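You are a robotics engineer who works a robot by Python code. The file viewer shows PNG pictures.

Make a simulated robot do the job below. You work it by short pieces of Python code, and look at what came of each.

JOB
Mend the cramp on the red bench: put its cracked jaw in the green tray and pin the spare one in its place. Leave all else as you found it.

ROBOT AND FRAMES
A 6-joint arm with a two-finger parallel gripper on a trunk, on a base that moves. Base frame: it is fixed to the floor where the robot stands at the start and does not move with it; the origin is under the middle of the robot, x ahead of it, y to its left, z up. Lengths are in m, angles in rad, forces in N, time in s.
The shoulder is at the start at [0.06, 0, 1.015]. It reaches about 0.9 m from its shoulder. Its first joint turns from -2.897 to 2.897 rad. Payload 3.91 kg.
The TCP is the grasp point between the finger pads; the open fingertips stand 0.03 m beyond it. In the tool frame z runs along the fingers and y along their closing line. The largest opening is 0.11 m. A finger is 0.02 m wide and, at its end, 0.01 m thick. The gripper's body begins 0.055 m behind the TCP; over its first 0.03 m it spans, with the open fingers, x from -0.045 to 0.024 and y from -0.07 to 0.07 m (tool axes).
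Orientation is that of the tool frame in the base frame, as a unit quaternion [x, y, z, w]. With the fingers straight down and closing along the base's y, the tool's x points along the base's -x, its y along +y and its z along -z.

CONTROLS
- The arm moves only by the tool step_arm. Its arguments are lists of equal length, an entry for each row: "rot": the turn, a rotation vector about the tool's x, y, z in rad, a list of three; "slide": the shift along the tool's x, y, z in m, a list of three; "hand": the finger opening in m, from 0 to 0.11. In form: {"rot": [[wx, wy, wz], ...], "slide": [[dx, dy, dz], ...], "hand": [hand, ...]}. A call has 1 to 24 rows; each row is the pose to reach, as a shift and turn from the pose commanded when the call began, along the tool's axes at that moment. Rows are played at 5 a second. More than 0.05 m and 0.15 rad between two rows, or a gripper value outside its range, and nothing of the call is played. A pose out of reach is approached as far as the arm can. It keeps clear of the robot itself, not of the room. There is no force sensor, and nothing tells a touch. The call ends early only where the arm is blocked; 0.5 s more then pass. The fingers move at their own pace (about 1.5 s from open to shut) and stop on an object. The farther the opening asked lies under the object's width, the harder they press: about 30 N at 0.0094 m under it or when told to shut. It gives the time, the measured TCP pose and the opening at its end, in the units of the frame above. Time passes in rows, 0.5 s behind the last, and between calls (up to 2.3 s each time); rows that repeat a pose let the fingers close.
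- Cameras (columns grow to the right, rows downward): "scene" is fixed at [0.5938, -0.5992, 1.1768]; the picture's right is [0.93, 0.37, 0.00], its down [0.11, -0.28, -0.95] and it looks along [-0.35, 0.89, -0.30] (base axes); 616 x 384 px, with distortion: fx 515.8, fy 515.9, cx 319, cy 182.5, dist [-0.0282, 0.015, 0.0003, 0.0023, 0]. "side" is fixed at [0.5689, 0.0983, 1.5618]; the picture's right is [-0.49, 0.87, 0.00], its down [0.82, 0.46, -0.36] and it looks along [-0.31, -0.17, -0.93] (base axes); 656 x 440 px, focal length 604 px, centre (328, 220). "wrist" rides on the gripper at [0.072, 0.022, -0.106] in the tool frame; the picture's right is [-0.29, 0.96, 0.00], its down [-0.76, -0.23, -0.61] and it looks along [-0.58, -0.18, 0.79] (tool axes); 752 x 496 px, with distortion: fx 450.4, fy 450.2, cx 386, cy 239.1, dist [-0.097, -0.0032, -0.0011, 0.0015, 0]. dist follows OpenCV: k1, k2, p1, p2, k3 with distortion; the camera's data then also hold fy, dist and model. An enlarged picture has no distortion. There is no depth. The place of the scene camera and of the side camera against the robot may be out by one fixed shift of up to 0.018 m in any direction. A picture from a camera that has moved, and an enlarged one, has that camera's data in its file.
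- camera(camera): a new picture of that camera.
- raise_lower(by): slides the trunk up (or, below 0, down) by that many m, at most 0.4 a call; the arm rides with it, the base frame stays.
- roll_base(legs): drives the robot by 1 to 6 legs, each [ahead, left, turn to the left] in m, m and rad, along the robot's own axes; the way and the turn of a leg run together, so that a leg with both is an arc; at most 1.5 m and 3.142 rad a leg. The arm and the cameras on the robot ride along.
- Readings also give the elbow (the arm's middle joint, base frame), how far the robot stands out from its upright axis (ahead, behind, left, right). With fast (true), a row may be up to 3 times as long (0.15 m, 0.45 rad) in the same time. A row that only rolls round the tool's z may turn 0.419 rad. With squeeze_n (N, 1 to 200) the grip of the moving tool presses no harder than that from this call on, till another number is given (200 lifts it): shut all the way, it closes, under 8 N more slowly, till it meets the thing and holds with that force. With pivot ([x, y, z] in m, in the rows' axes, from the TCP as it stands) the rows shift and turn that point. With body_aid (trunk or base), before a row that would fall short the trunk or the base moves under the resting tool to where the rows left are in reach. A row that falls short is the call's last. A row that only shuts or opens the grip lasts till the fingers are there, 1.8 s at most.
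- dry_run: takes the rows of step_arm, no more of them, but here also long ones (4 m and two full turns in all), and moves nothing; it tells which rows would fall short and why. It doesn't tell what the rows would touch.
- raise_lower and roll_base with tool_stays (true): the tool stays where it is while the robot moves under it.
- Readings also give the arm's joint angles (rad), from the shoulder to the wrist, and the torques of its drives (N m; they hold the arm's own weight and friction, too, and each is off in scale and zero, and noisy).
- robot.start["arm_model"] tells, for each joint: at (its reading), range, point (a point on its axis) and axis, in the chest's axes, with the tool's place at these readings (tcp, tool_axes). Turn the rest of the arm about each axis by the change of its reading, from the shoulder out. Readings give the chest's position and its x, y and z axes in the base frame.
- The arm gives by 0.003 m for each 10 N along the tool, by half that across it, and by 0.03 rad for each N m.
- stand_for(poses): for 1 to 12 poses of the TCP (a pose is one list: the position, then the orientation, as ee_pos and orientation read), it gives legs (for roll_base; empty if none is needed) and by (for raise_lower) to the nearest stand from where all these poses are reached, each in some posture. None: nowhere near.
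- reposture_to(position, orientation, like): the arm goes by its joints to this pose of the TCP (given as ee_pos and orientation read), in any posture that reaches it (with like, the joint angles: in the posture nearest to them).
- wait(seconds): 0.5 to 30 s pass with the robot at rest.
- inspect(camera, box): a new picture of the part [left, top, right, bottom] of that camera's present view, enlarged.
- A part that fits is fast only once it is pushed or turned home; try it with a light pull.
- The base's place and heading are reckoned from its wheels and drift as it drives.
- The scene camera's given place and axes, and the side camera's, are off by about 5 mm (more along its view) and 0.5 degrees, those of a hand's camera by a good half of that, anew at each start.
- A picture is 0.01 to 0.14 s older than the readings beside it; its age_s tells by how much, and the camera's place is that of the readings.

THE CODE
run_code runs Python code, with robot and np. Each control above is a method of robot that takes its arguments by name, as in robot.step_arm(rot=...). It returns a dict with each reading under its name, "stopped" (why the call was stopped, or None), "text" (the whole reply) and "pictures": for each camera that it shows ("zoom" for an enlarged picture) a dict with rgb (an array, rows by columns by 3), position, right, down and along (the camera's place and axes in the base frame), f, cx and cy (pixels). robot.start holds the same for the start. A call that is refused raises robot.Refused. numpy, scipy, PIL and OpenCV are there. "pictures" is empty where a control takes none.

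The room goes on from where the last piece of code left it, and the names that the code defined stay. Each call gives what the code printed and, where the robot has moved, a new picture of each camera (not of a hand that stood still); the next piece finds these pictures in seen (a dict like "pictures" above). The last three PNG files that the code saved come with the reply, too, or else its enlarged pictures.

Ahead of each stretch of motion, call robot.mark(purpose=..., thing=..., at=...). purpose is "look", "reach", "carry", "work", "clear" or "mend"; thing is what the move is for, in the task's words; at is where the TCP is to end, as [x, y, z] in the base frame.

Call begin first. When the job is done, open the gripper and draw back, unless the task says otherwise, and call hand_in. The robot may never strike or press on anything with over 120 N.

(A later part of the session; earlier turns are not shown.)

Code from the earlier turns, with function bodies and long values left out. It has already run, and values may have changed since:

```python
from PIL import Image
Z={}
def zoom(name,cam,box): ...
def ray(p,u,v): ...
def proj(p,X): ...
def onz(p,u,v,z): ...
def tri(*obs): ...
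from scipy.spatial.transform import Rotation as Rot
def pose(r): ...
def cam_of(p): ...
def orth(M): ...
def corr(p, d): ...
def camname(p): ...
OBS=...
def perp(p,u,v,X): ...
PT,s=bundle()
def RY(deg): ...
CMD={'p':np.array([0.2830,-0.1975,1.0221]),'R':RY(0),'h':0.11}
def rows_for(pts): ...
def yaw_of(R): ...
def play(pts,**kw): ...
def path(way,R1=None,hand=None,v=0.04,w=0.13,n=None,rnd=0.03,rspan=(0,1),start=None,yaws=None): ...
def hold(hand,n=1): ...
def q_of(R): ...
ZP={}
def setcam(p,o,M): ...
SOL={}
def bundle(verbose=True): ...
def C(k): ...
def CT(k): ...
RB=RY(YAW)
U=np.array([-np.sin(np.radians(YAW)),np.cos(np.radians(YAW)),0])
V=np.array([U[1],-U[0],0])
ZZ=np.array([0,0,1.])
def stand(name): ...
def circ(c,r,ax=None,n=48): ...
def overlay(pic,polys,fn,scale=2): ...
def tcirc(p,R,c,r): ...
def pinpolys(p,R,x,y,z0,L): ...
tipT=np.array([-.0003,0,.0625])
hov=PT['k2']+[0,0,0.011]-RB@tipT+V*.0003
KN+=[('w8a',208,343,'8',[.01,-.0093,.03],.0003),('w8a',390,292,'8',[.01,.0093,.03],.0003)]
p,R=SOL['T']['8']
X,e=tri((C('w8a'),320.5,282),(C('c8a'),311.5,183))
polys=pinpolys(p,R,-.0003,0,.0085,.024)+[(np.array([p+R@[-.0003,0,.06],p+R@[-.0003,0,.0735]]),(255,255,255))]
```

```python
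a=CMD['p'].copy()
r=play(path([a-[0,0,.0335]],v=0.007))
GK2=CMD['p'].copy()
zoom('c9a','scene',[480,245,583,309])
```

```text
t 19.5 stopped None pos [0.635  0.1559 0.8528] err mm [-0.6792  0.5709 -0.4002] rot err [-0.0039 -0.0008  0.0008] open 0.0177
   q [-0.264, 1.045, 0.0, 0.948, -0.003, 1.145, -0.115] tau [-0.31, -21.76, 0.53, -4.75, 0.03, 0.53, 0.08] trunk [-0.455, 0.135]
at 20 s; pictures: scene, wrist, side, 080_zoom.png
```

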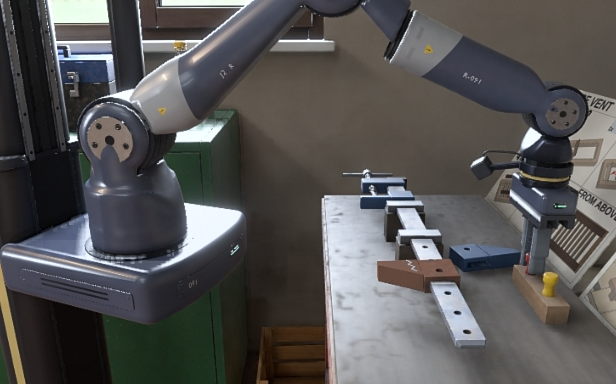

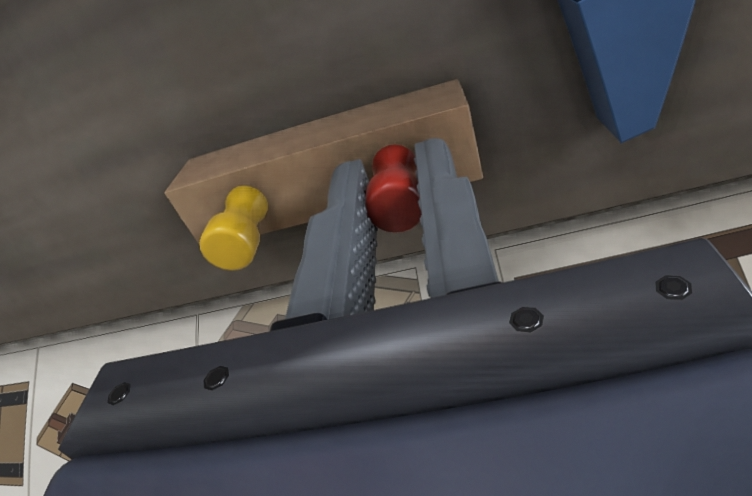

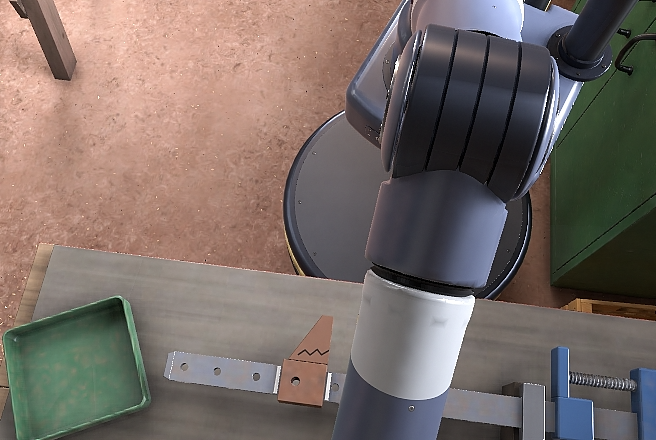

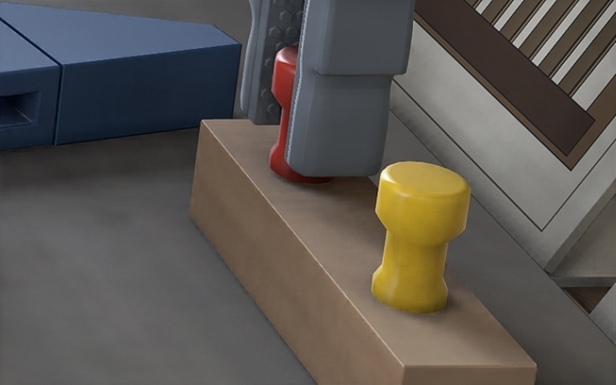

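```python
hs=np.array([PT[k] for k in ('h1','h2','h3','h5','h6')]); m=hs.mean(0); d=np.linalg.svd(hs-m)[2][0]; d*=np.sign(d[1]); print('bar dir',d,np.degrees(np.arctan2(d[1],d[0]))-90)
H4=(PT['h3']+PT['h5'])/2; print(H4)
def uvz(X): return np.array([(X-H4)@U,(X-H4)@V,X[2]-H4[2]])*1e3
for k in ('h1','h2','h3','h5','h6','bcn','bcf','j1','j2','j3','j4','jt1','jt2','jh'): print(k,uvz(PT[k]))
nd=PT['n1']-PT['b1']; an=np.degrees(np.arctan2(nd[1],nd[0])); e=PT['b4']-PT['b1']; print('nose dir',an,np.degrees(np.arctan2(e[1],e[0]))-90)
Vs=-np.array([np.cos(np.radians(an)),np.sin(np.radians(an)),0]); Us=np.array([-Vs[1],Vs[0],0])
for k in ('b1','b2','b3','b4','n1','n2','b1b'): X=PT[k]-PT['bh']; print(k,np.array([X@Us,X@Vs,X[2]])*1e3)
print('nose root', (lambda X:np.array([X@Us,X@Vs])*1e3)(onz(C('w7b'),558,256,PT['bh'][2])-PT['bh']))
print('bar tip',uvz(tri((C('w2a'),62,135),(C('c1'),287,320),(C('s1'),110,110))[0]), uvz(tri((C('w2a'),126,67),(C('c1'),262,320))[0]))
for nm,(u,v) in dict(a=(327,46),b=(162,300),c=(420,470),d=(620,285)).items(): pass
for z in (0.81,0.82): print(z,[onz(C('w1e'),u,v,z) for u,v in ((350,55),(162,298),(420,470),(620,305))],[onz(C('s3'),u,v,z) for u,v in ((330,44),(6,152),(400,345))])
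```

```text
bar dir [-0.3687  0.9295 -0.0018] 21.63502269730037
[0.5175 0.0328 0.849 ]
h1 [-127.7746   -0.229     0.1656]
h2 [-89.7988  -0.1527   0.2365]
h3 [-44.9723  -0.1303   0.1823]
h5 [44.9723  0.1303 -0.1823]
h6 [89.8227  0.1492 -0.0837]
bcn [-141.6866  -15.8429   -0.0267]
bcf [-141.7263   15.6156    0.0477]
j1 [-16.2902 -22.6745   7.3007]
j2 [-16.1831  22.3715   7.7496]
j3 [32.8937 22.6671  7.4779]
j4 [ 32.939  -22.1951   6.903 ]
jt1 [ 20.4104 -77.8683   6.5516]
jt2 [ 32.8476 -77.9924   6.8777]
jh [ 0.1156 -0.175   7.9024]
nose dir 35.10848093331277 35.016226538627194
b1 [32.2788 22.1009 -0.2653]
b2 [ 32.559  -22.5784  -0.1316]
b3 [-16.6127 -22.4313  -0.3316]
b4 [-16.744   22.022   -0.3141]
n1 [ 32.2788 -78.4735  -0.3873]
n2 [ 19.273  -78.7014  -0.6812]
b1b [ 32.3531  21.6306 -23.5286]
nose root [-11.9661 -23.3511]
bar tip [-149.664   -12.7458   -1.9221] [-141.816   -15.9574   -7.4429]
0.81 [array([ 0.5333, -0.2136,  0.81  ]), array([ 0.6413, -0.3123,  0.81  ]), array([ 0.7328, -0.2103,  0.81  ]), array([ 0.6265, -0.1123,  0.81  ])] [array([ 0.5317, -0.2147,  0.81  ]), array([ 0.6414, -0.3112,  0.81  ]), array([ 0.6239, -0.1111,  0.81  ])]
0.82 [array([ 0.5308, -0.2098,  0.82  ]), array([ 0.6351, -0.3051,  0.82  ]), array([ 0.7234, -0.2066,  0.82  ]), array([ 0.6208, -0.112 ,  0.82  ])] [array([ 0.5321, -0.2105,  0.82  ]), array([ 0.6403, -0.3057,  0.82  ]), array([ 0.623 , -0.1083,  0.82  ])]
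at 20 s; pictures: none, as the robot has not moved
```

```python
YAW=21.65; RB=RY(YAW); U=np.array([-np.sin(np.radians(YAW)),np.cos(np.radians(YAW)),0]); V=np.array([U[1],-U[0],0])
robot.mark(purpose='clear',thing='red jaw pin',at=(GK2+[0,0,0.04]).tolist())
r=play(hold(0.04))
g=H4+U*0.008-V*0.012+ZZ*0.0322
robot.mark(purpose='reach',thing='cracked jaw',at=g.tolist())
pts=path([GK2+[0,0,0.07],g+[0,0,0.045],g],v=0.03,rnd=0.035)
pts=[(p,R,0.04 if p[2]<0.88 and i<5 else 0.068) for i,(p,R,h) in enumerate(pts)]
r=play(pts)
stand('10')
zoom('w10a','wrist',[250,60,610,298]); ZP['w10a']='10'
zoom('c10a','scene',[375,235,478,299])
```

```text
t 20.3 stopped None pos [0.6351 0.1541 0.8515] err mm [-0.5792 -1.2291 -1.7002] rot err [-0.0059 -0.0011  0.0008] open 0.0402
   q [-0.265, 1.045, 0.0, 0.949, -0.005, 1.143, -0.113] tau [0.21, -22.06, 0.51, -6.29, 0.02, 0.0, 0.03] trunk [-0.455, 0.135]
t 23.2 stopped None pos [0.5035 0.0355 0.8808] err mm [ 0.0833 -0.3467 -0.3554] rot err [0.     0.     0.0008] open 0.0683
   q [-0.079, 0.663, 0.0, 1.585, 0.0, 0.894, -0.302] tau [-0.22, -15.89, 0.52, -5.28, -0.04, -0.13, 0.09] trunk [-0.455, 0.135]
10 ee [0.5035, 0.0355, 0.8808] from cam [0.5022 0.0334 0.8812] cmd [0.5034 0.0358 0.8812] 0.0683
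at 23 s; pictures: scene, wrist, side, 085_zoom.png, 086_zoom.png
```

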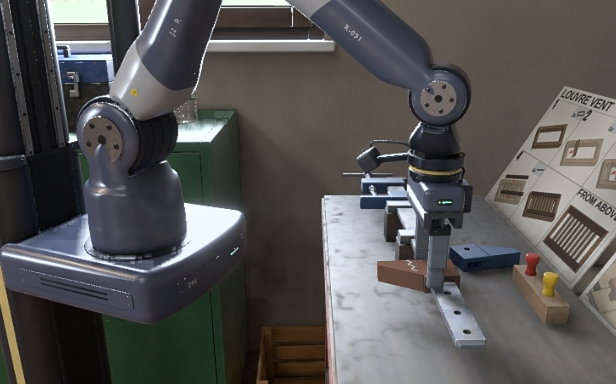

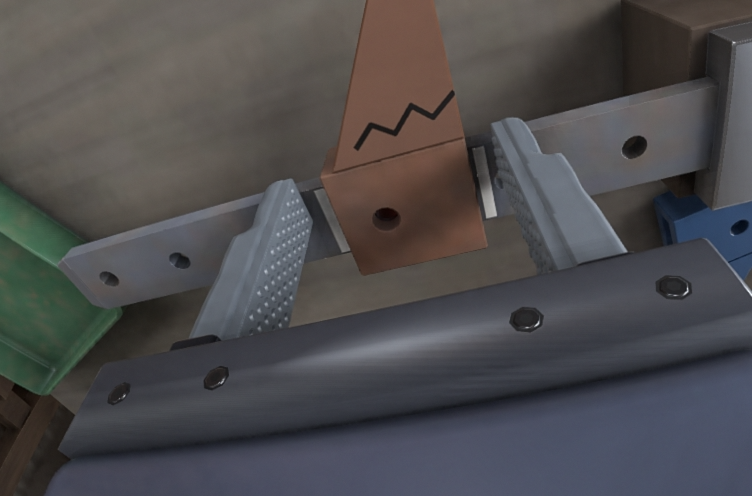

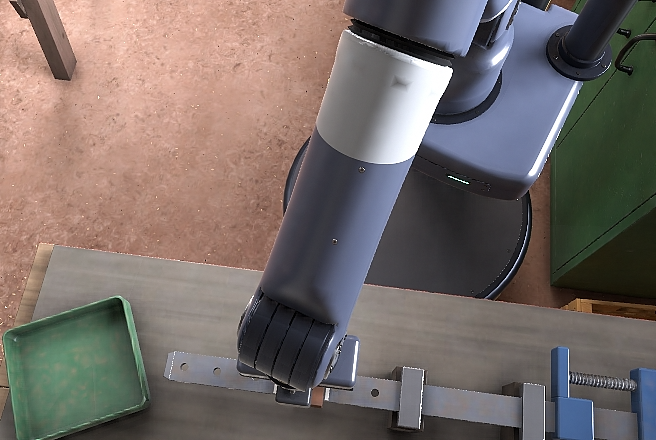

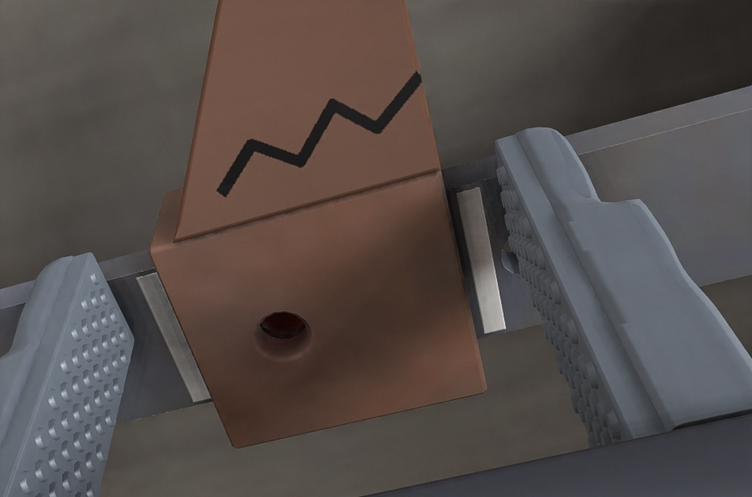

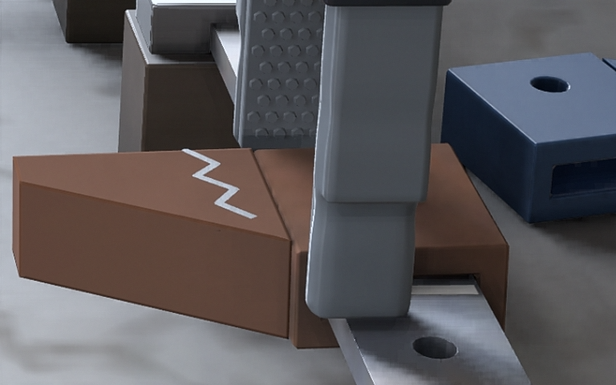

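```python
zoom('w10b','wrist',[50,200,250,332]); ZP['w10b']='10'
zoom('w10c','wrist',[560,70,752,260]); ZP['w10c']='10'
OBS['jh'].append(('w10a',283.5,336.5)); OBS['j2'].append(('w10a',234,447)); OBS['j3'].append(('w10a',485,392)); OBS['j4'].append(('w10a',441,173)); OBS['j1'].append(('w10a',151,250))
KN+=[('w10a',92,251,'10',[.01,-.0346,.03],.0002),('w10a',134,339,'10',[-.01,-.0346,.03],.0002),('w10a',495,139,'10',[.01,.0346,.03],.0002)]
bundle(False)
p,R=SOL['T']['10']
for k in ('jh','j1','j2','j3','j4','h3','h5'): print(k,R.T@(PT[k]-p)*1e3)
```

```text
cost 116.37310657782054 mount [ 0.0744  0.0202 -0.1072] [ 0.0023 -0.005  -0.0046]
[('j1', 'c2', array([-0.7, -0.2])), ('j1', 'w6a', array([0.1, 0.6])), ('j3', 's2', array([ 0.4, -0.5])), ('kc3', 'c4', array([ 0.6, -0.1])), ('kb1', 'c4', array([ 0.5, -0.2])), ([-0.01, 0.0555, 0.03], 'wr', array([0.1, 0.6])), ([-0.01, 0.0555, 0.03], 'sf', array([-0.1,  0.4])), ([0.01, 0.0229, 0.03], 'cf3', array([0.3, 0.3])), ([0.01, 0.0092, 0.03], 'c4a', array([-0.9,  0.6])), ([0.01, 0.0205, 0.03], 'c6a', array([0.3, 0.4])), ([-0.01, -0.0346, 0.03], 'w10a', array([-0.5, -0.4])), ([0.01, 0.0346, 0.03], 'w10a', array([ 0.4, -0.2]))]
 stand 0 [ 0.2831 -0.1972  1.0222] d [ 0.3749 -0.5062 -0.5306  0.1564  0.0711 -0.138 ]
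 stand 1 [ 0.5352 -0.0949  0.9946] d [ 0.0784  0.5413 -0.4532  0.2007  1.1864 -0.6406]
 stand 2 [ 0.5644 -0.086   0.888 ] d [0.1094 0.8519 0.0677 1.437  0.3731 1.2629]
 stand 3 [ 0.564  -0.086   0.9323] d [ 0.4863 -0.5437 -0.3147  0.5296 -1.1095  1.5913]
 stand 4 [0.6563 0.0989 0.8777] d [-0.333  -0.5287 -0.2327  0.3716 -0.4125  0.2077]
 stand 6 [0.5181 0.0333 0.8952] d [ 0.4562 -0.3592  1.3893  1.7373 -0.6937  1.3259]
 stand 7 [0.5178 0.0329 0.9394] d [-0.3529 -1.4774 -0.1668 -1.2259 -0.7607 -1.046 ]
 stand 8 [0.6356 0.1555 0.8858] d [-1.2707  0.3944  0.4771  0.0078 -1.5067  1.6104]
 stand 10 [0.5028 0.0349 0.8811] d [-0.7053 -0.6107  0.3001 -0.2086  0.1926  2.0964]
jh [-12.9191  -7.1684  24.3068]
j1 [  9.6431 -23.5118  25.0753]
j2 [-35.2601 -23.7512  24.3004]
j3 [-35.7054  25.2471  24.4857]
j4 [ 9.0971 25.5596 25.328 ]
h3 [-12.7643 -52.3664  32.0033]
h5 [-13.2802  37.5343  32.3542]
at 23 s; pictures: 088_zoom.png, 089_zoom.png
```

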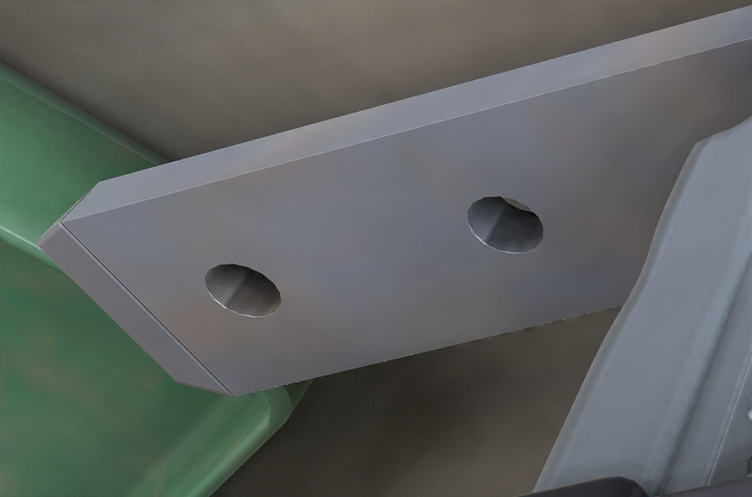

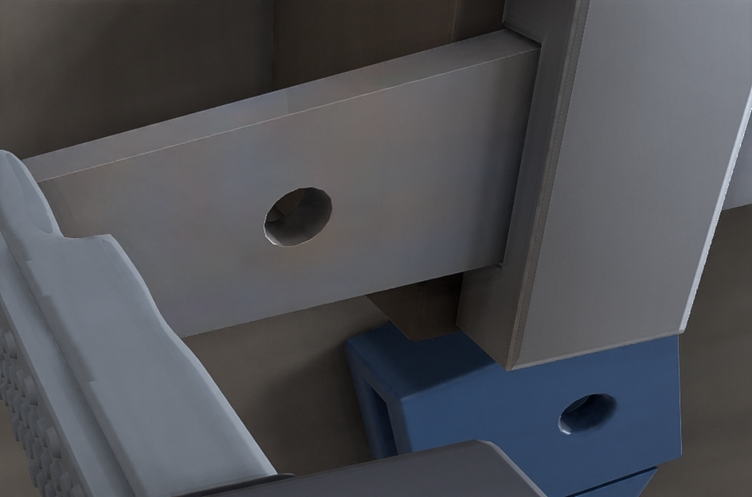

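```python
OBS['h1'].append(('w10b',243,290)); OBS['h2'].append(('w10b',505.5,224.5)); OBS['bcn'].append(('w10b',62,223)); OBS['bcf'].append(('w10b',232,394)); OBS['h6'].append(('w10c',297.5,216.5))
a=CMD['p']-ZZ*0.0008
r=play([(a,RB,0.0)]*4)
GJ=CMD['p'].copy()
stand('11')
zoom('w11a','wrist',[250,60,610,298]); ZP['w11a']='11'
zoom('c11a','scene',[375,235,478,299])
```

```text
t 24.0 stopped None pos [0.5023 0.0352 0.8818] err mm [-1.1167 -0.6467  1.4446] rot err [-0.0016 -0.0023  0.0024] open 0.0495
   q [-0.08, 0.663, 0.0, 1.587, -0.002, 0.892, -0.3] tau [-0.08, -15.64, 0.5, -4.04, -0.05, 0.05, 0.05] trunk [-0.455, 0.135]
11 ee [0.5023, 0.0352, 0.8818] from cam [0.5026 0.0336 0.8808] cmd [0.5034 0.0358 0.8804] 0.0495
at 24 s; pictures: scene, wrist, side, 092_zoom.png, 093_zoom.png
```

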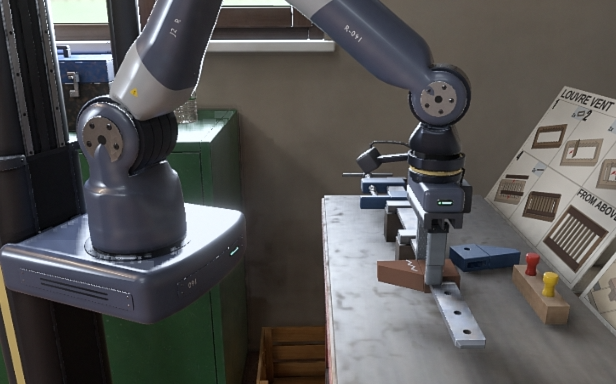

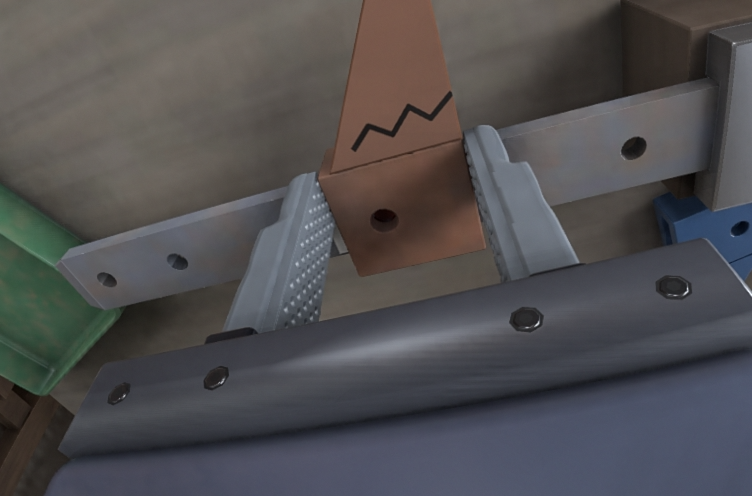

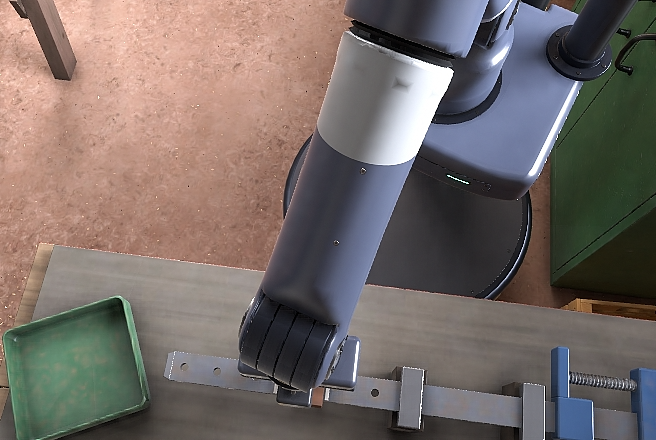

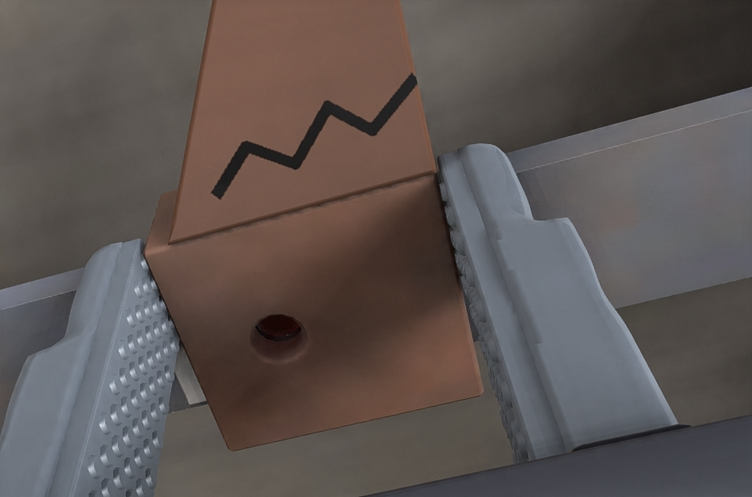

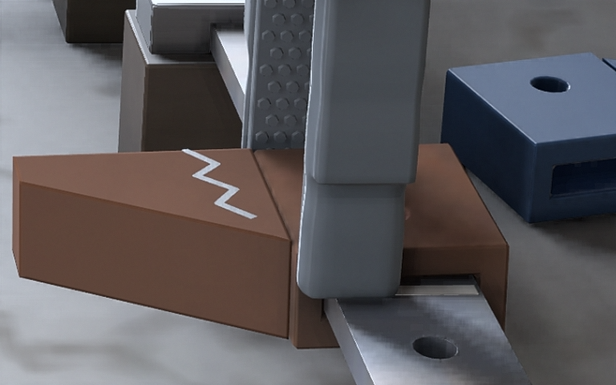

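```python
end=GJ-U*0.192+ZZ*0.0007
robot.mark(purpose='work',thing='cracked jaw',at=end.tolist())
r=play(path([GJ-U*0.01+ZZ*0.0007,end],n=20,rnd=0.004))
stand('12')
zoom('w12a','wrist',[250,60,610,298]); ZP['w12a']='12'
zoom('c12a','scene',[385,300,515,384])
```

```text
t 28.9 stopped None pos [ 0.5746 -0.1414  0.8812] err mm [0.3476 1.2086 0.1446] rot err [-0.0016 -0.0023  0.0024] open 0.0495
   q [0.271, 0.853, 0.0, 1.229, -0.002, 1.058, -0.651] tau [-0.05, -22.73, 0.45, -7.21, -0.07, 0.07, 0.08] trunk [-0.455, 0.135]
12 ee [0.5746, -0.1414, 0.8812] from cam [ 0.5743 -0.1431  0.8813] cmd [ 0.5743 -0.1426  0.8811] 0.0495
at 29 s; pictures: scene, wrist, side, 097_zoom.png, 098_zoom.png
```

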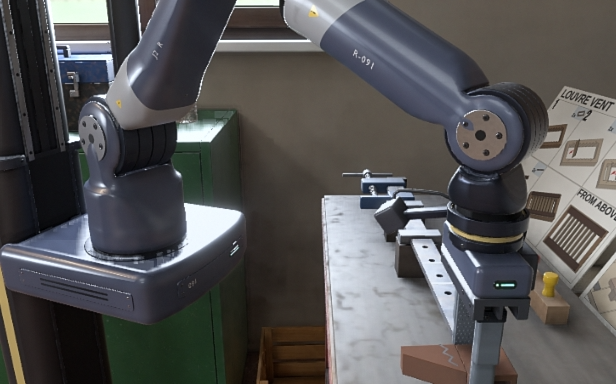

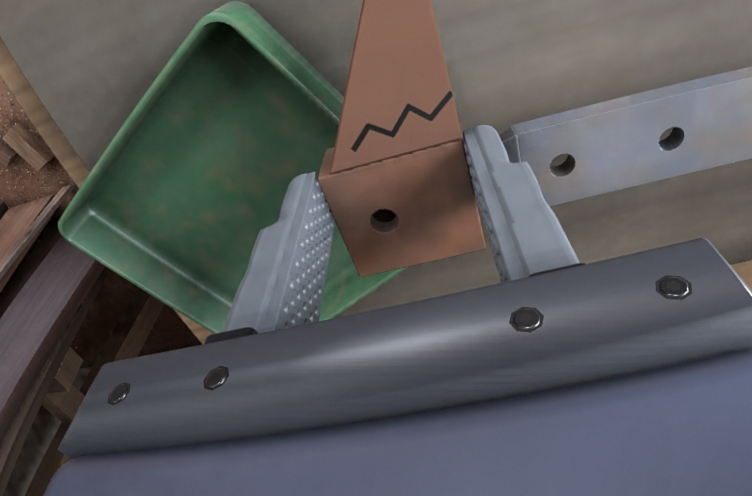

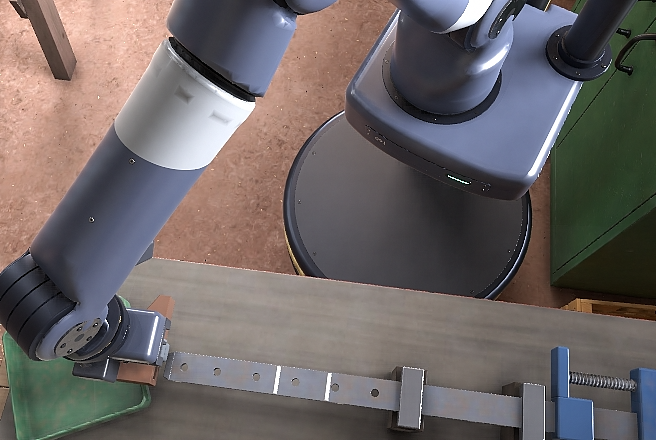

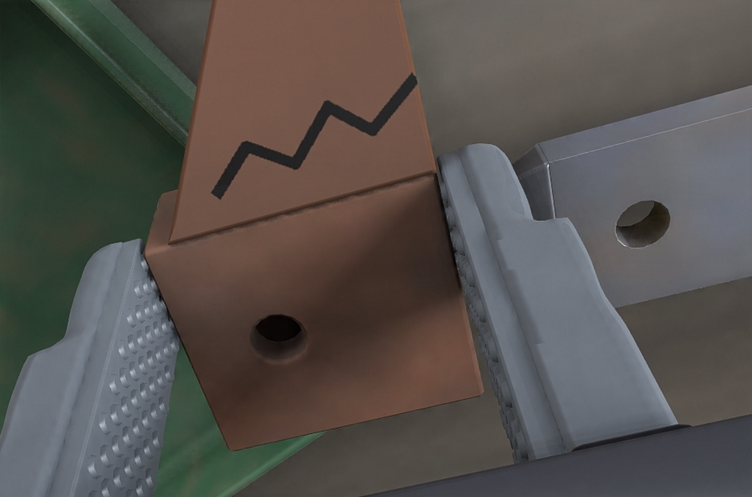

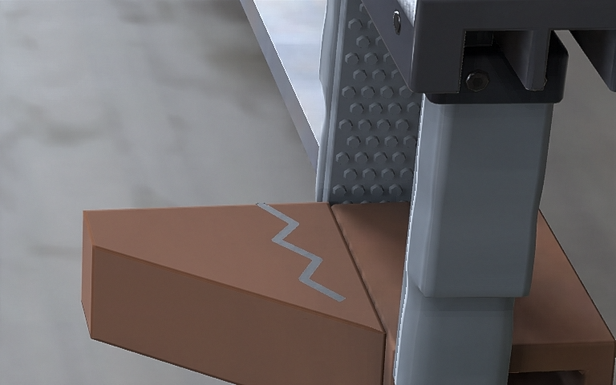

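```python
OFF=CMD['p'].copy()
zoom('s12','side',[100,290,240,400])
zoom('w12b','wrist',[40,0,400,340]); ZP['w12b']='12'
zoom('s12b','side',[255,355,360,425])
```

```text
at 29 s; pictures: 100_zoom.png, 101_zoom.png, 102_zoom.png
```

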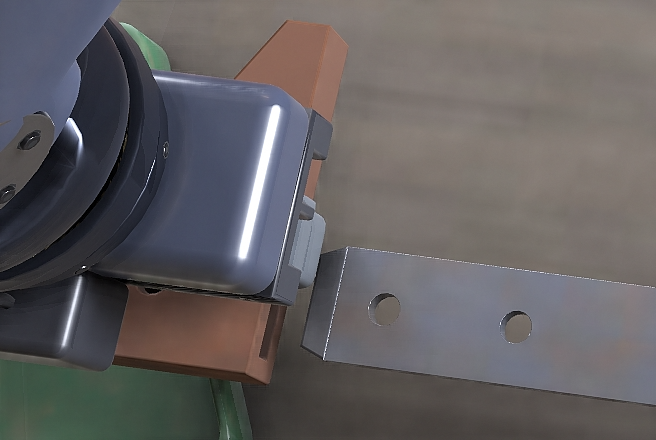

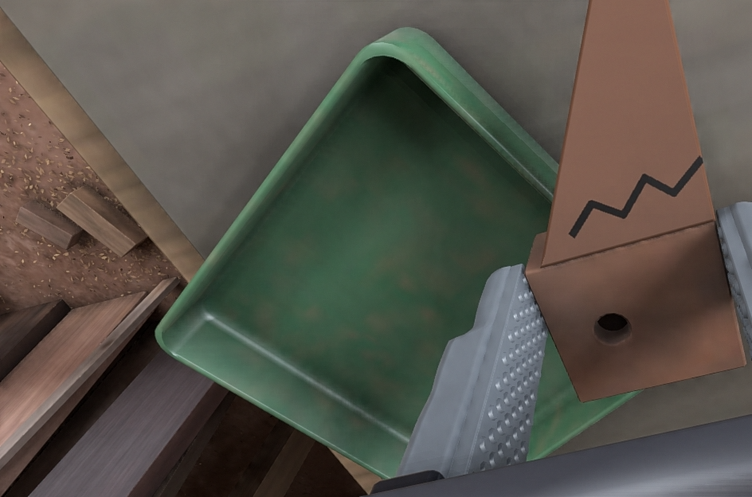

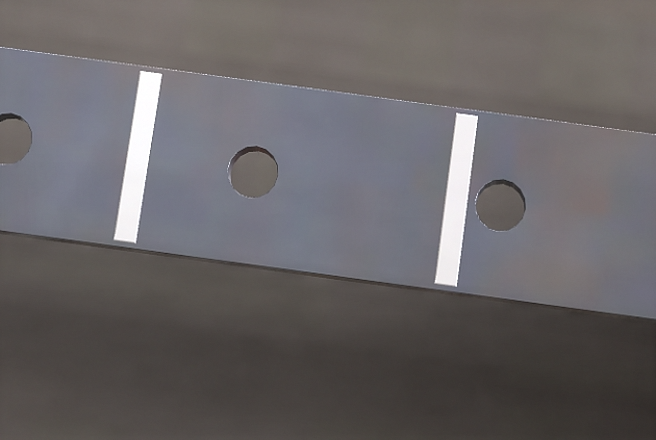

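```python
OBS['h1']+=[('w12a',642.5,224),('s12',384.5,309)]; OBS['bcn']+=[('w12a',548,163),('s12',347,247)]; OBS['h2'].append(('s12',516,326.5)); OBS['h5'].append(('s12b',500,205))
KN+=[('w12a',141,238,'12',[.01,-.0252,.03],.0003),('w12a',439,156,'12',[.01,.0252,.03],.0003)]
bundle(False)
print('h4',onz(C('s12b'),253,171.5,H4[2]),H4)
print('rim corner',tri((C('w12b'),157,335),(C('w1e'),161,297),(C('s3'),7,155)))
print('floor corner',tri((C('w12b'),207,315),(C('w1e'),201,281),(C('s3'),44,164)))
def rect(c,a,L,W,z):
    e1=np.array([np.cos(np.radians(a)),np.sin(np.radians(a)),0]); e2=np.array([-e1[1],e1[0],0])
    return np.array([np.array([c[0],c[1],z])+sx*L/2*e1+sy*W/2*e2 for sx,sy in ((1,1),(1,-1),(-1,-1),(-1,1),(1,1))])
JAW=np.array([[-17,23],[33,23],[33,-79],[19.5,-79],[-12,-23],[-17,-23],[-17,23]])*1e-3   # u,v about the hole
def jawpoly(p,R,z,hx=-.0129,hy=-.008): return np.array([p+R@[hx-v,hy+u,z] for u,v in JAW])
TC=np.array([0.630,-0.209,0]); RT=RY(44)
pT=TC+RT@np.array([-0.015,0,0]); pT[2]=0.838
polys=[(rect(TC,48,.148,.148,.816),(255,0,0)),(rect(TC,48,.125,.125,.789),(0,255,255)),(jawpoly(pT,RT,.048),(255,255,0))]
print(pT)
overlay(C('w12b'),polys,'o1.png',1); overlay(C('s3'),polys,'o2.png',1); overlay(C('w1e'),polys,'o3.png',1)
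```

```text
cost 132.87814609778692 mount [ 0.0744  0.0203 -0.107 ] [ 0.0013 -0.0055 -0.0052]
[('j1', 'c2', array([-0.7, -0.3])), ('j1', 'w6a', array([0.1, 0.7])), ('j2', 'c2', array([ 0.5, -0. ])), ('j3', 's2', array([ 0.4, -0.5])), ('j4', 's2', array([ 0.2, -0.5])), ('kc3', 'c4', array([ 0.6, -0.1])), ('kb1', 'c4', array([ 0.5, -0.2])), ([-0.01, 0.0555, 0.03], 'wr', array([0. , 0.5])), ([-0.01, 0.0555, 0.03], 'sf', array([-0.1,  0.6])), ([0.01, 0.0092, 0.03], 'c4a', array([-0.9,  0.6])), ([0.01, 0.0205, 0.03], 'c6a', array([0.3, 0.4])), ([-0.01, -0.0346, 0.03], 'w10a', array([-0.5, -0.4])), ([0.01, 0.0252, 0.03], 'w12a', array([ 0.7, -0.1]))]
 stand 0 [ 0.2832 -0.1972  1.0221] d [ 0.4656 -0.4609 -0.595   0.1533  0.03   -0.173 ]
 stand 1 [ 0.5352 -0.0947  0.9946] d [ 0.1002  0.7436 -0.4608  0.1424  1.0457 -0.3565]
 stand 2 [ 0.5645 -0.0859  0.8881] d [0.2269 0.9912 0.183  1.4012 0.2263 1.6385]
 stand 3 [ 0.5641 -0.0859  0.9323] d [ 0.61   -0.3546 -0.2767  0.6703 -1.2102  1.652 ]
 stand 4 [0.6563 0.0989 0.8777] d [-0.3206 -0.4852 -0.1856  0.3679 -0.4356  0.3586]
 stand 6 [0.5182 0.0334 0.8952] d [ 0.5543 -0.3264  1.3527  1.6648 -0.8423  1.8358]
 stand 7 [0.5179 0.0329 0.9394] d [-0.3446 -1.4576 -0.1574 -1.2623 -0.7083 -0.8176]
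 stand 8 [0.6356 0.1555 0.8858] d [-1.2837  0.3949  0.4786 -0.0061 -1.495   1.6539]
 stand 10 [0.5026 0.0348 0.8814] d [-0.851  -0.6821  0.5715  0.0651  0.3111  0.6364]
 stand 11 [0.5027 0.035  0.8811] d [ 0.3893 -0.166  -0.653  -0.2686  0.4327  0.2292]
 stand 12 [ 0.5741 -0.1429  0.8808] d [-0.4771 -1.5451 -0.3683 -0.4679  0.2284  1.5118]
h4 [0.518 0.033 0.849] [0.5175 0.0328 0.849 ]
rim corner (array([ 0.6415, -0.3119,  0.8094]), [0.0012951052647504134, 0.000838487187209762, 0.002036958877011622])
floor corner (array([ 0.6382, -0.2994,  0.7987]), [0.000421858034800505, 0.0005191212971120318, 0.0008482106804295734])
[ 0.6408 -0.1986  0.838 ]
at 29 s; pictures: o1.png, o2.png, o3.png
```

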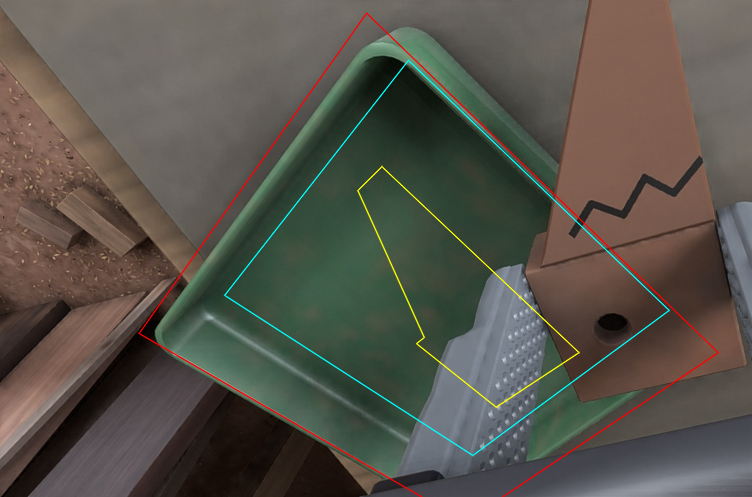

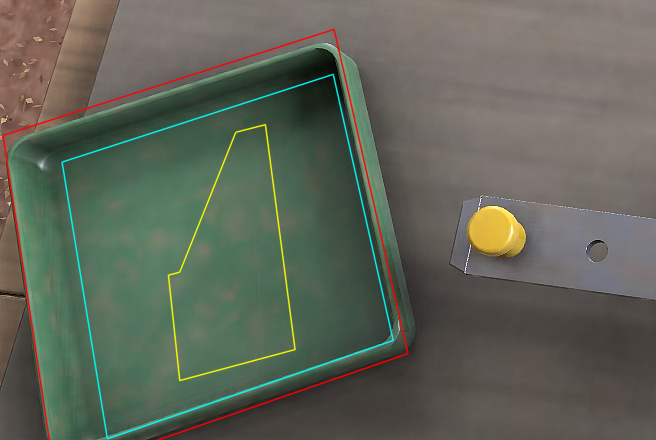

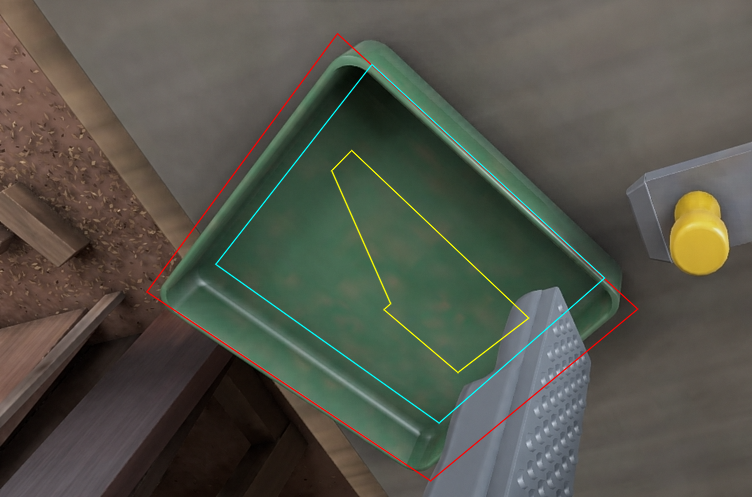

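```python
pT=np.array([0.6402,-0.1995,0.8395])
robot.mark(purpose='carry',thing='cracked jaw',at=pT.tolist())
r=play(path([OFF-U*0.02+ZZ*0.002,[pT[0],pT[1],0.884],pT],RT,n=14,rnd=0.012,rspan=(0.08,0.62)))
stand('13')
zoom('w13a','wrist',[200,0,650,297]); ZP['w13a']='13'
```

```text
t 32.5 stopped None pos [ 0.6414 -0.2002  0.8403] err mm [ 1.2 -0.7  0.8] rot err [-0.0015  0.0037  0.0009] open 0.0495
   q [0.33, 1.115, 0.0, 0.846, -0.003, 1.18, -1.098] tau [-0.41, -26.43, 0.54, -7.08, -0.06, 0.01, 0.09] trunk [-0.455, 0.135]
13 ee [0.6414, -0.2002, 0.8403] from cam [ 0.6412 -0.2001  0.8401] cmd [ 0.6402 -0.1995  0.8395] 0.0495
at 33 s; pictures: scene, wrist, side, 105_zoom.png
```

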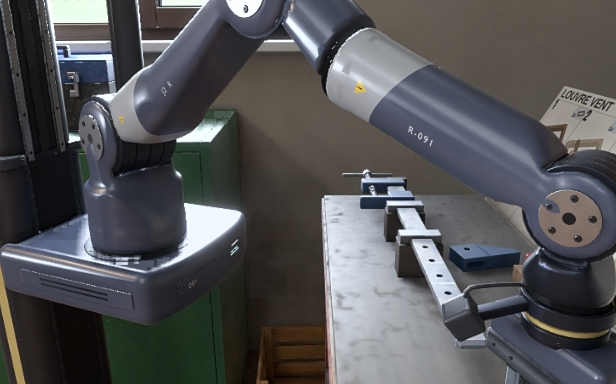

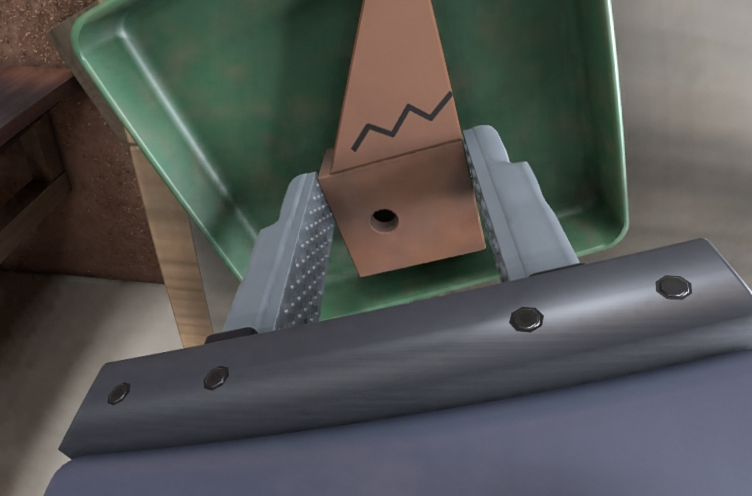

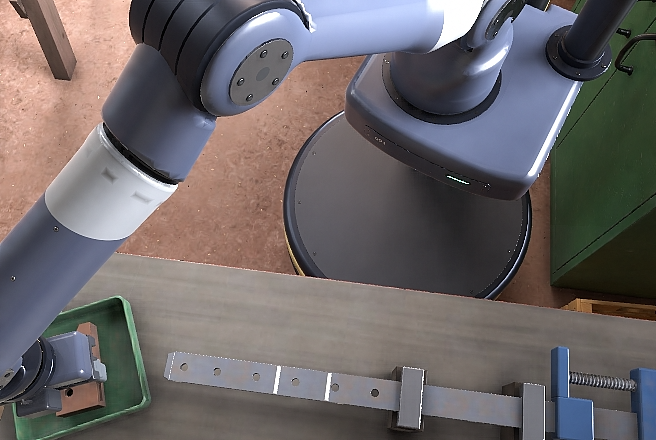

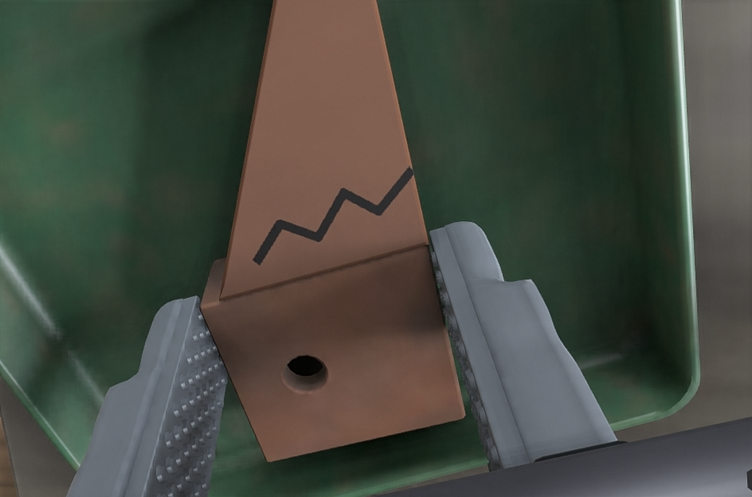

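```python
r=play(path([CMD['p']-ZZ*0.003],n=2))
```

```text
t 33.3 stopped None pos [ 0.6398 -0.1992  0.8385] err mm [-0.4  0.3  2. ] rot err [-0.0082  0.0096  0.0009] open 0.0495
   q [0.328, 1.119, 0.0, 0.845, -0.01, 1.183, -1.094] tau [-0.02, -23.0, 0.55, -6.01, 0.11, 0.11, 0.08] trunk [-0.455, 0.135]
at 33 s; pictures: scene, wrist, side
```

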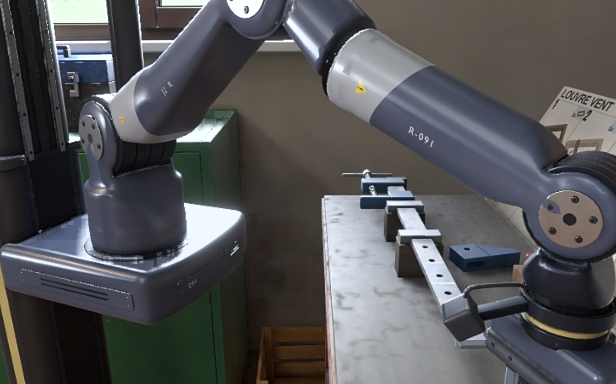

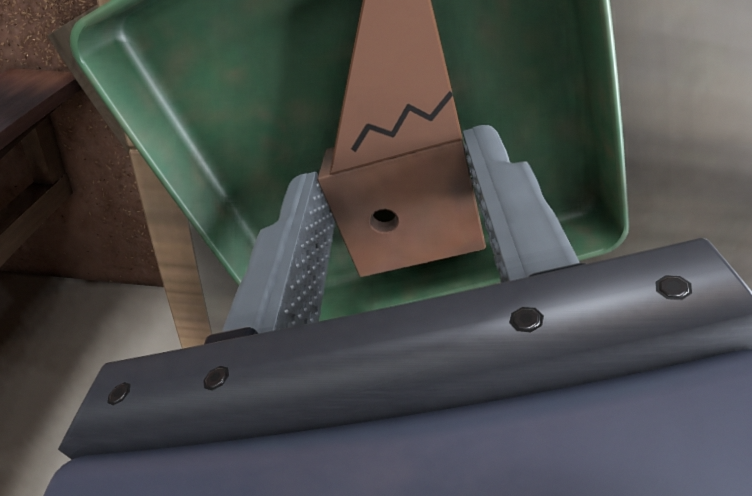

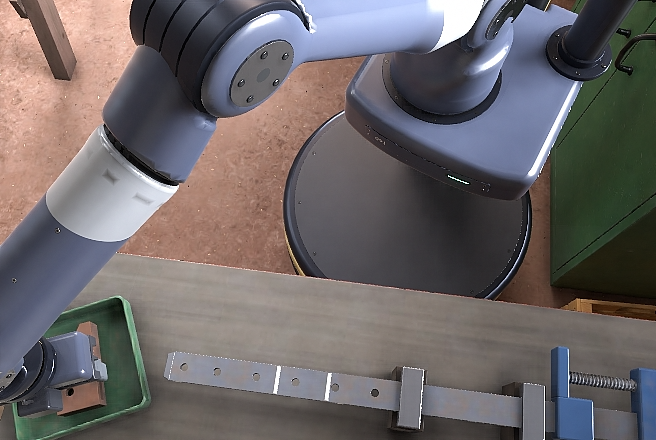

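```python
nd=PT['n1']-PT['b1']; an=np.degrees(np.arctan2(nd[1],nd[0])); print(an)
Vs=-np.array([np.cos(np.radians(an)),np.sin(np.radians(an)),0]); Us=np.array([-Vs[1],Vs[0],0]); RS=RY(an-180)
GS=PT['bh']+Us*0.008-Vs*0.0129+ZZ*0.0240; print(GS)
up=CMD['p']+ZZ*0.045
robot.mark(purpose='clear',thing='cracked jaw',at=up.tolist())
r=play(hold(0.068,2)+path([up],hand=0.068,n=3))
pts=path([up+[-0.005,0.02,0.05],GS+[0,-0.04,0.10],GS+ZZ*0.04],RS,n=24,rnd=0.05)
tot=np.radians(an-180-44)
wts=np.r_[0.6,np.ones(22),0.6]; cum=np.cumsum(wts)/wts.sum()
pts=[(p,Rot.from_rotvec([0,0,tot*c]).as_matrix()@RT,h) for (p,R,h),c in zip(pts,cum)]
d=robot.dry_run(**rows_for(pts)); print(d['text'])
if 'every row is in reach' in d['text']:
    robot.mark(purpose='reach',thing='spare jaw',at=GS.tolist())
    r=play(pts)
    stand('14')
    zoom('w14a','wrist',[270,20,570,218]); ZP['w14a']='14'
    zoom('c14a','scene',[430,200,540,280])
```

```text
35.137307651746916
[0.5533 0.2203 0.8331]
t 35.2 stopped None pos [ 0.6396 -0.1982  0.8815] err mm [-0.6  1.3 -0. ] rot err [-0.0052  0.0022  0.0009] open 0.0676
   q [0.328, 1.056, 0.0, 0.829, -0.005, 1.255, -1.096] tau [-0.32, -23.62, 0.47, -6.28, 0.0, 0.05, 0.1] trunk [-0.455, 0.135]
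would fall short: row 23, 24 (row 23: joint 6 at its end (1 is at the shoulder); short by 0.001 m and 0.401 rad; another posture of the arm reaches the last pose; with body_aid the robot looks for a place from which the rows are in reach)
at 35 s; pictures: scene, wrist, side
```

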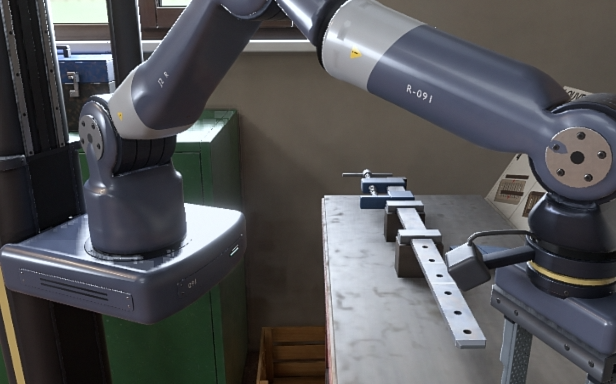

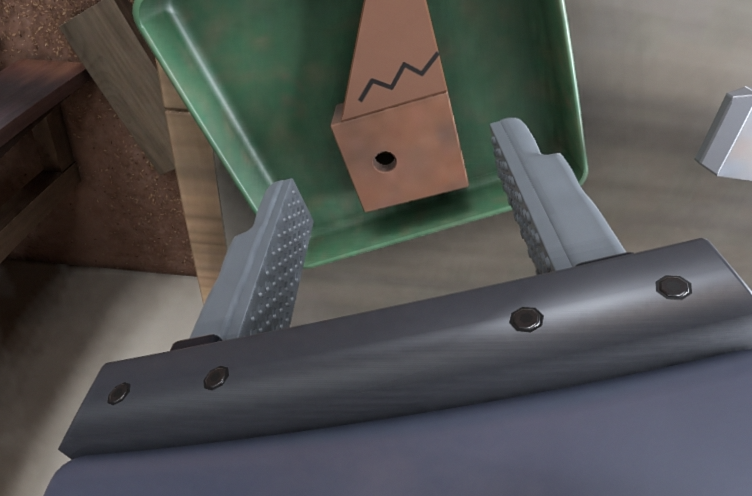

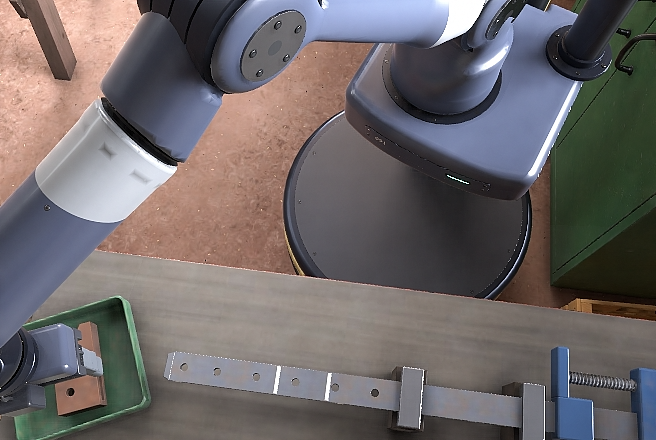

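```python
def plan(yaw1,n=24,end=None):
    end=GS+ZZ*0.04 if end is None else end
    pts=path([up+[-0.005,0.02,0.05],GS+[0,-0.04,0.10],end],None,n=n,rnd=0.05)
    tot=np.radians(yaw1-44); wts=np.r_[0.6,np.ones(n-2),0.6]; cum=np.cumsum(wts)/wts.sum()
    return [(p,Rot.from_rotvec([0,0,tot*c]).as_matrix()@RT,h) for (p,R,h),c in zip(pts,cum)]
for y in (-120,-130,-135,-138,-141,-144.86):
    print(y,robot.dry_run(**rows_for(plan(y)))['text'])
print(rows_for(plan(-144.86))['rot'][-4:])
```

```text
-120 every row is in reach
-130 every row is in reach
-135 every row is in reach
-138 would fall short: row 24 (row 24: joint 6 at its end (1 is at the shoulder); short by 0.001 m and 0.436 rad; another posture of the arm reaches the last pose; with body_aid the robot looks for a place from which the rows are in reach)
-141 would fall short: row 23, 24 (row 23: joint 6 at its end (1 is at the shoulder); short by 0.002 m and 0.454 rad; another posture of the arm reaches the last pose; with body_aid the robot looks for a place from which the rows are in reach)
-144.86 would fall short: row 23, 24 (row 23: joint 6 at its end (1 is at the shoulder); short by 0.001 m and 0.401 rad; another posture of the arm reaches the last pose; with body_aid the robot looks for a place from which the rows are in reach)
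[[0.0, 0.0, 2.92682387075516], [0.0, 0.0, 3.0689026994325954], [-0.0, -0.0, -3.072203779069557], [-0.0, -0.0, -2.9869564818630945]]
at 35 s; pictures: scene, wrist, side
```

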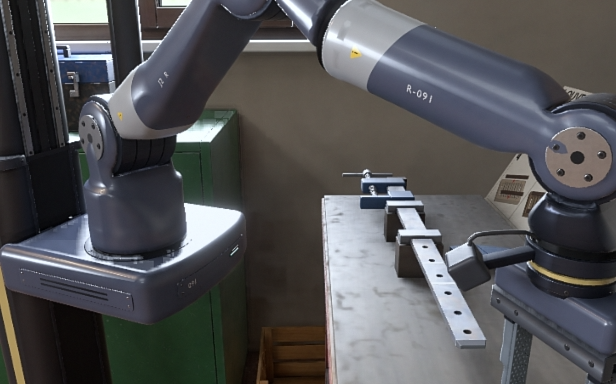

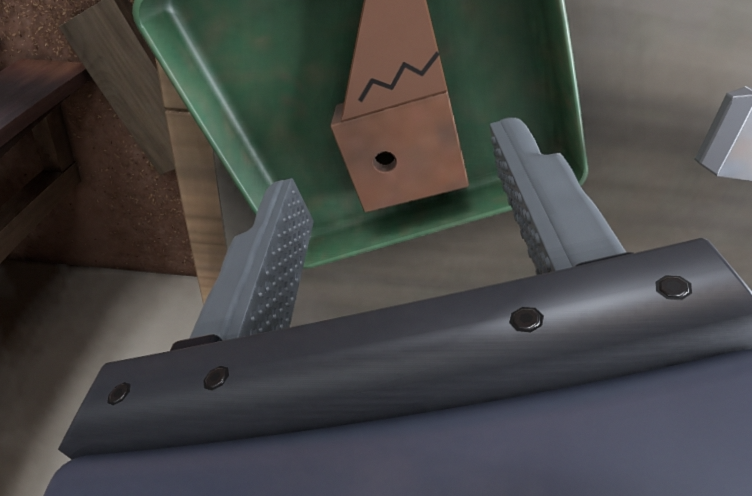

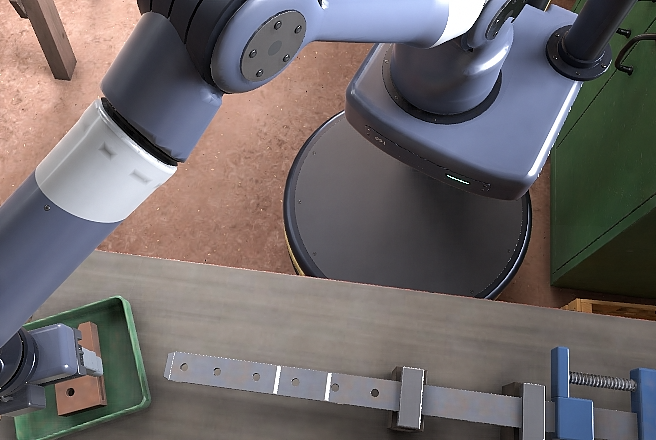

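```python
def rows_for(pts):
    p,R=CMD['p'],CMD['R']; rot=[]; prev=np.zeros(3)
    for _,Rk,_ in pts:
        v=Rot.from_matrix(R.T@Rk).as_rotvec(); a=np.linalg.norm(v)
        if a>1e-6:
            alt=v*(a-2*np.pi)/a
            if np.linalg.norm(alt-prev)<np.linalg.norm(v-prev): v=alt
        rot.append(v.tolist()); prev=v
    return dict(rot=rot,slide=[(R.T@(np.array(pk)-p)).tolist() for pk,_,_ in pts],hand=[float(h) for _,_,h in pts])
pts=plan(an-180)
print(rows_for(pts)['rot'][-3:])
d=robot.dry_run(**rows_for(pts)); print(d['text'])
```

```text
[[0.0, 0.0, 3.068946449061006], [0.0, 0.0, 3.211027303184201], [0.0, 0.0, 3.2962758156581176]]
every row is in reach
at 35 s; pictures: scene, wrist, side
```

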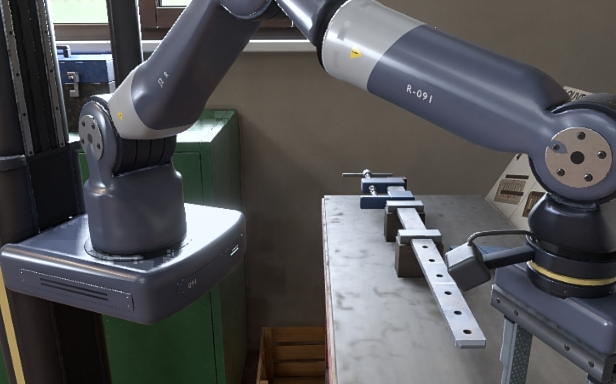

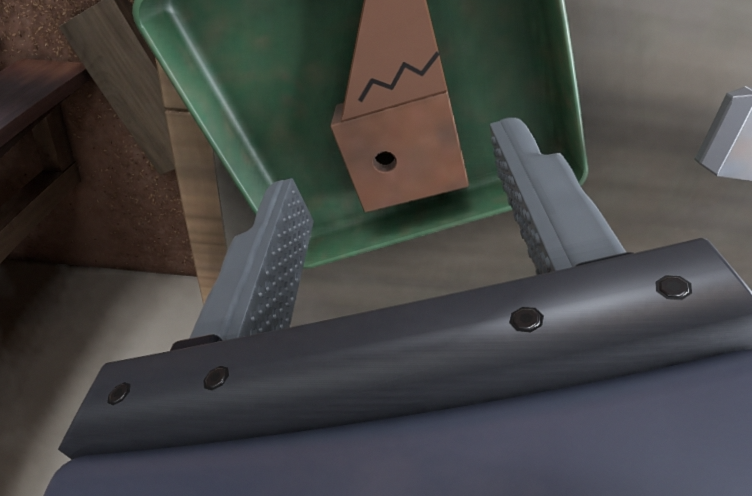

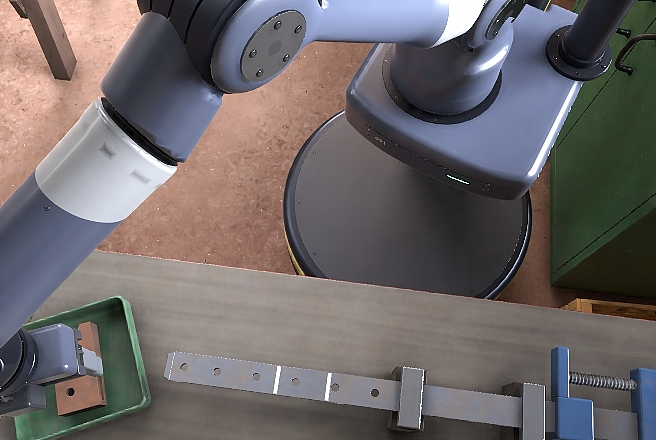

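```python
robot.mark(purpose='reach',thing='spare jaw',at=GS.tolist())
r=play(pts)
stand('14')
zoom('w14a','wrist',[270,20,570,218]); ZP['w14a']='14'
zoom('c14a','scene',[430,200,540,280])
```

```text
t 41.2 stopped None pos [0.5529 0.2204 0.8733] err mm [-0.4281  0.1118  0.2308] rot err [-0.0019 -0.0006  0.0005] open 0.0676
   q [-0.421, 0.88, 0.0, 1.206, 0.0, 1.058, 2.95] tau [0.35, -20.08, 0.46, -5.96, 0.02, -0.05, 0.0] trunk [-0.455, 0.135]
14 ee [0.5529, 0.2204, 0.8733] from cam [0.5541 0.2198 0.8732] cmd [0.5533 0.2203 0.8731] 0.0676
at 41 s; pictures: scene, wrist, side, 123_zoom.png, 124_zoom.png
```

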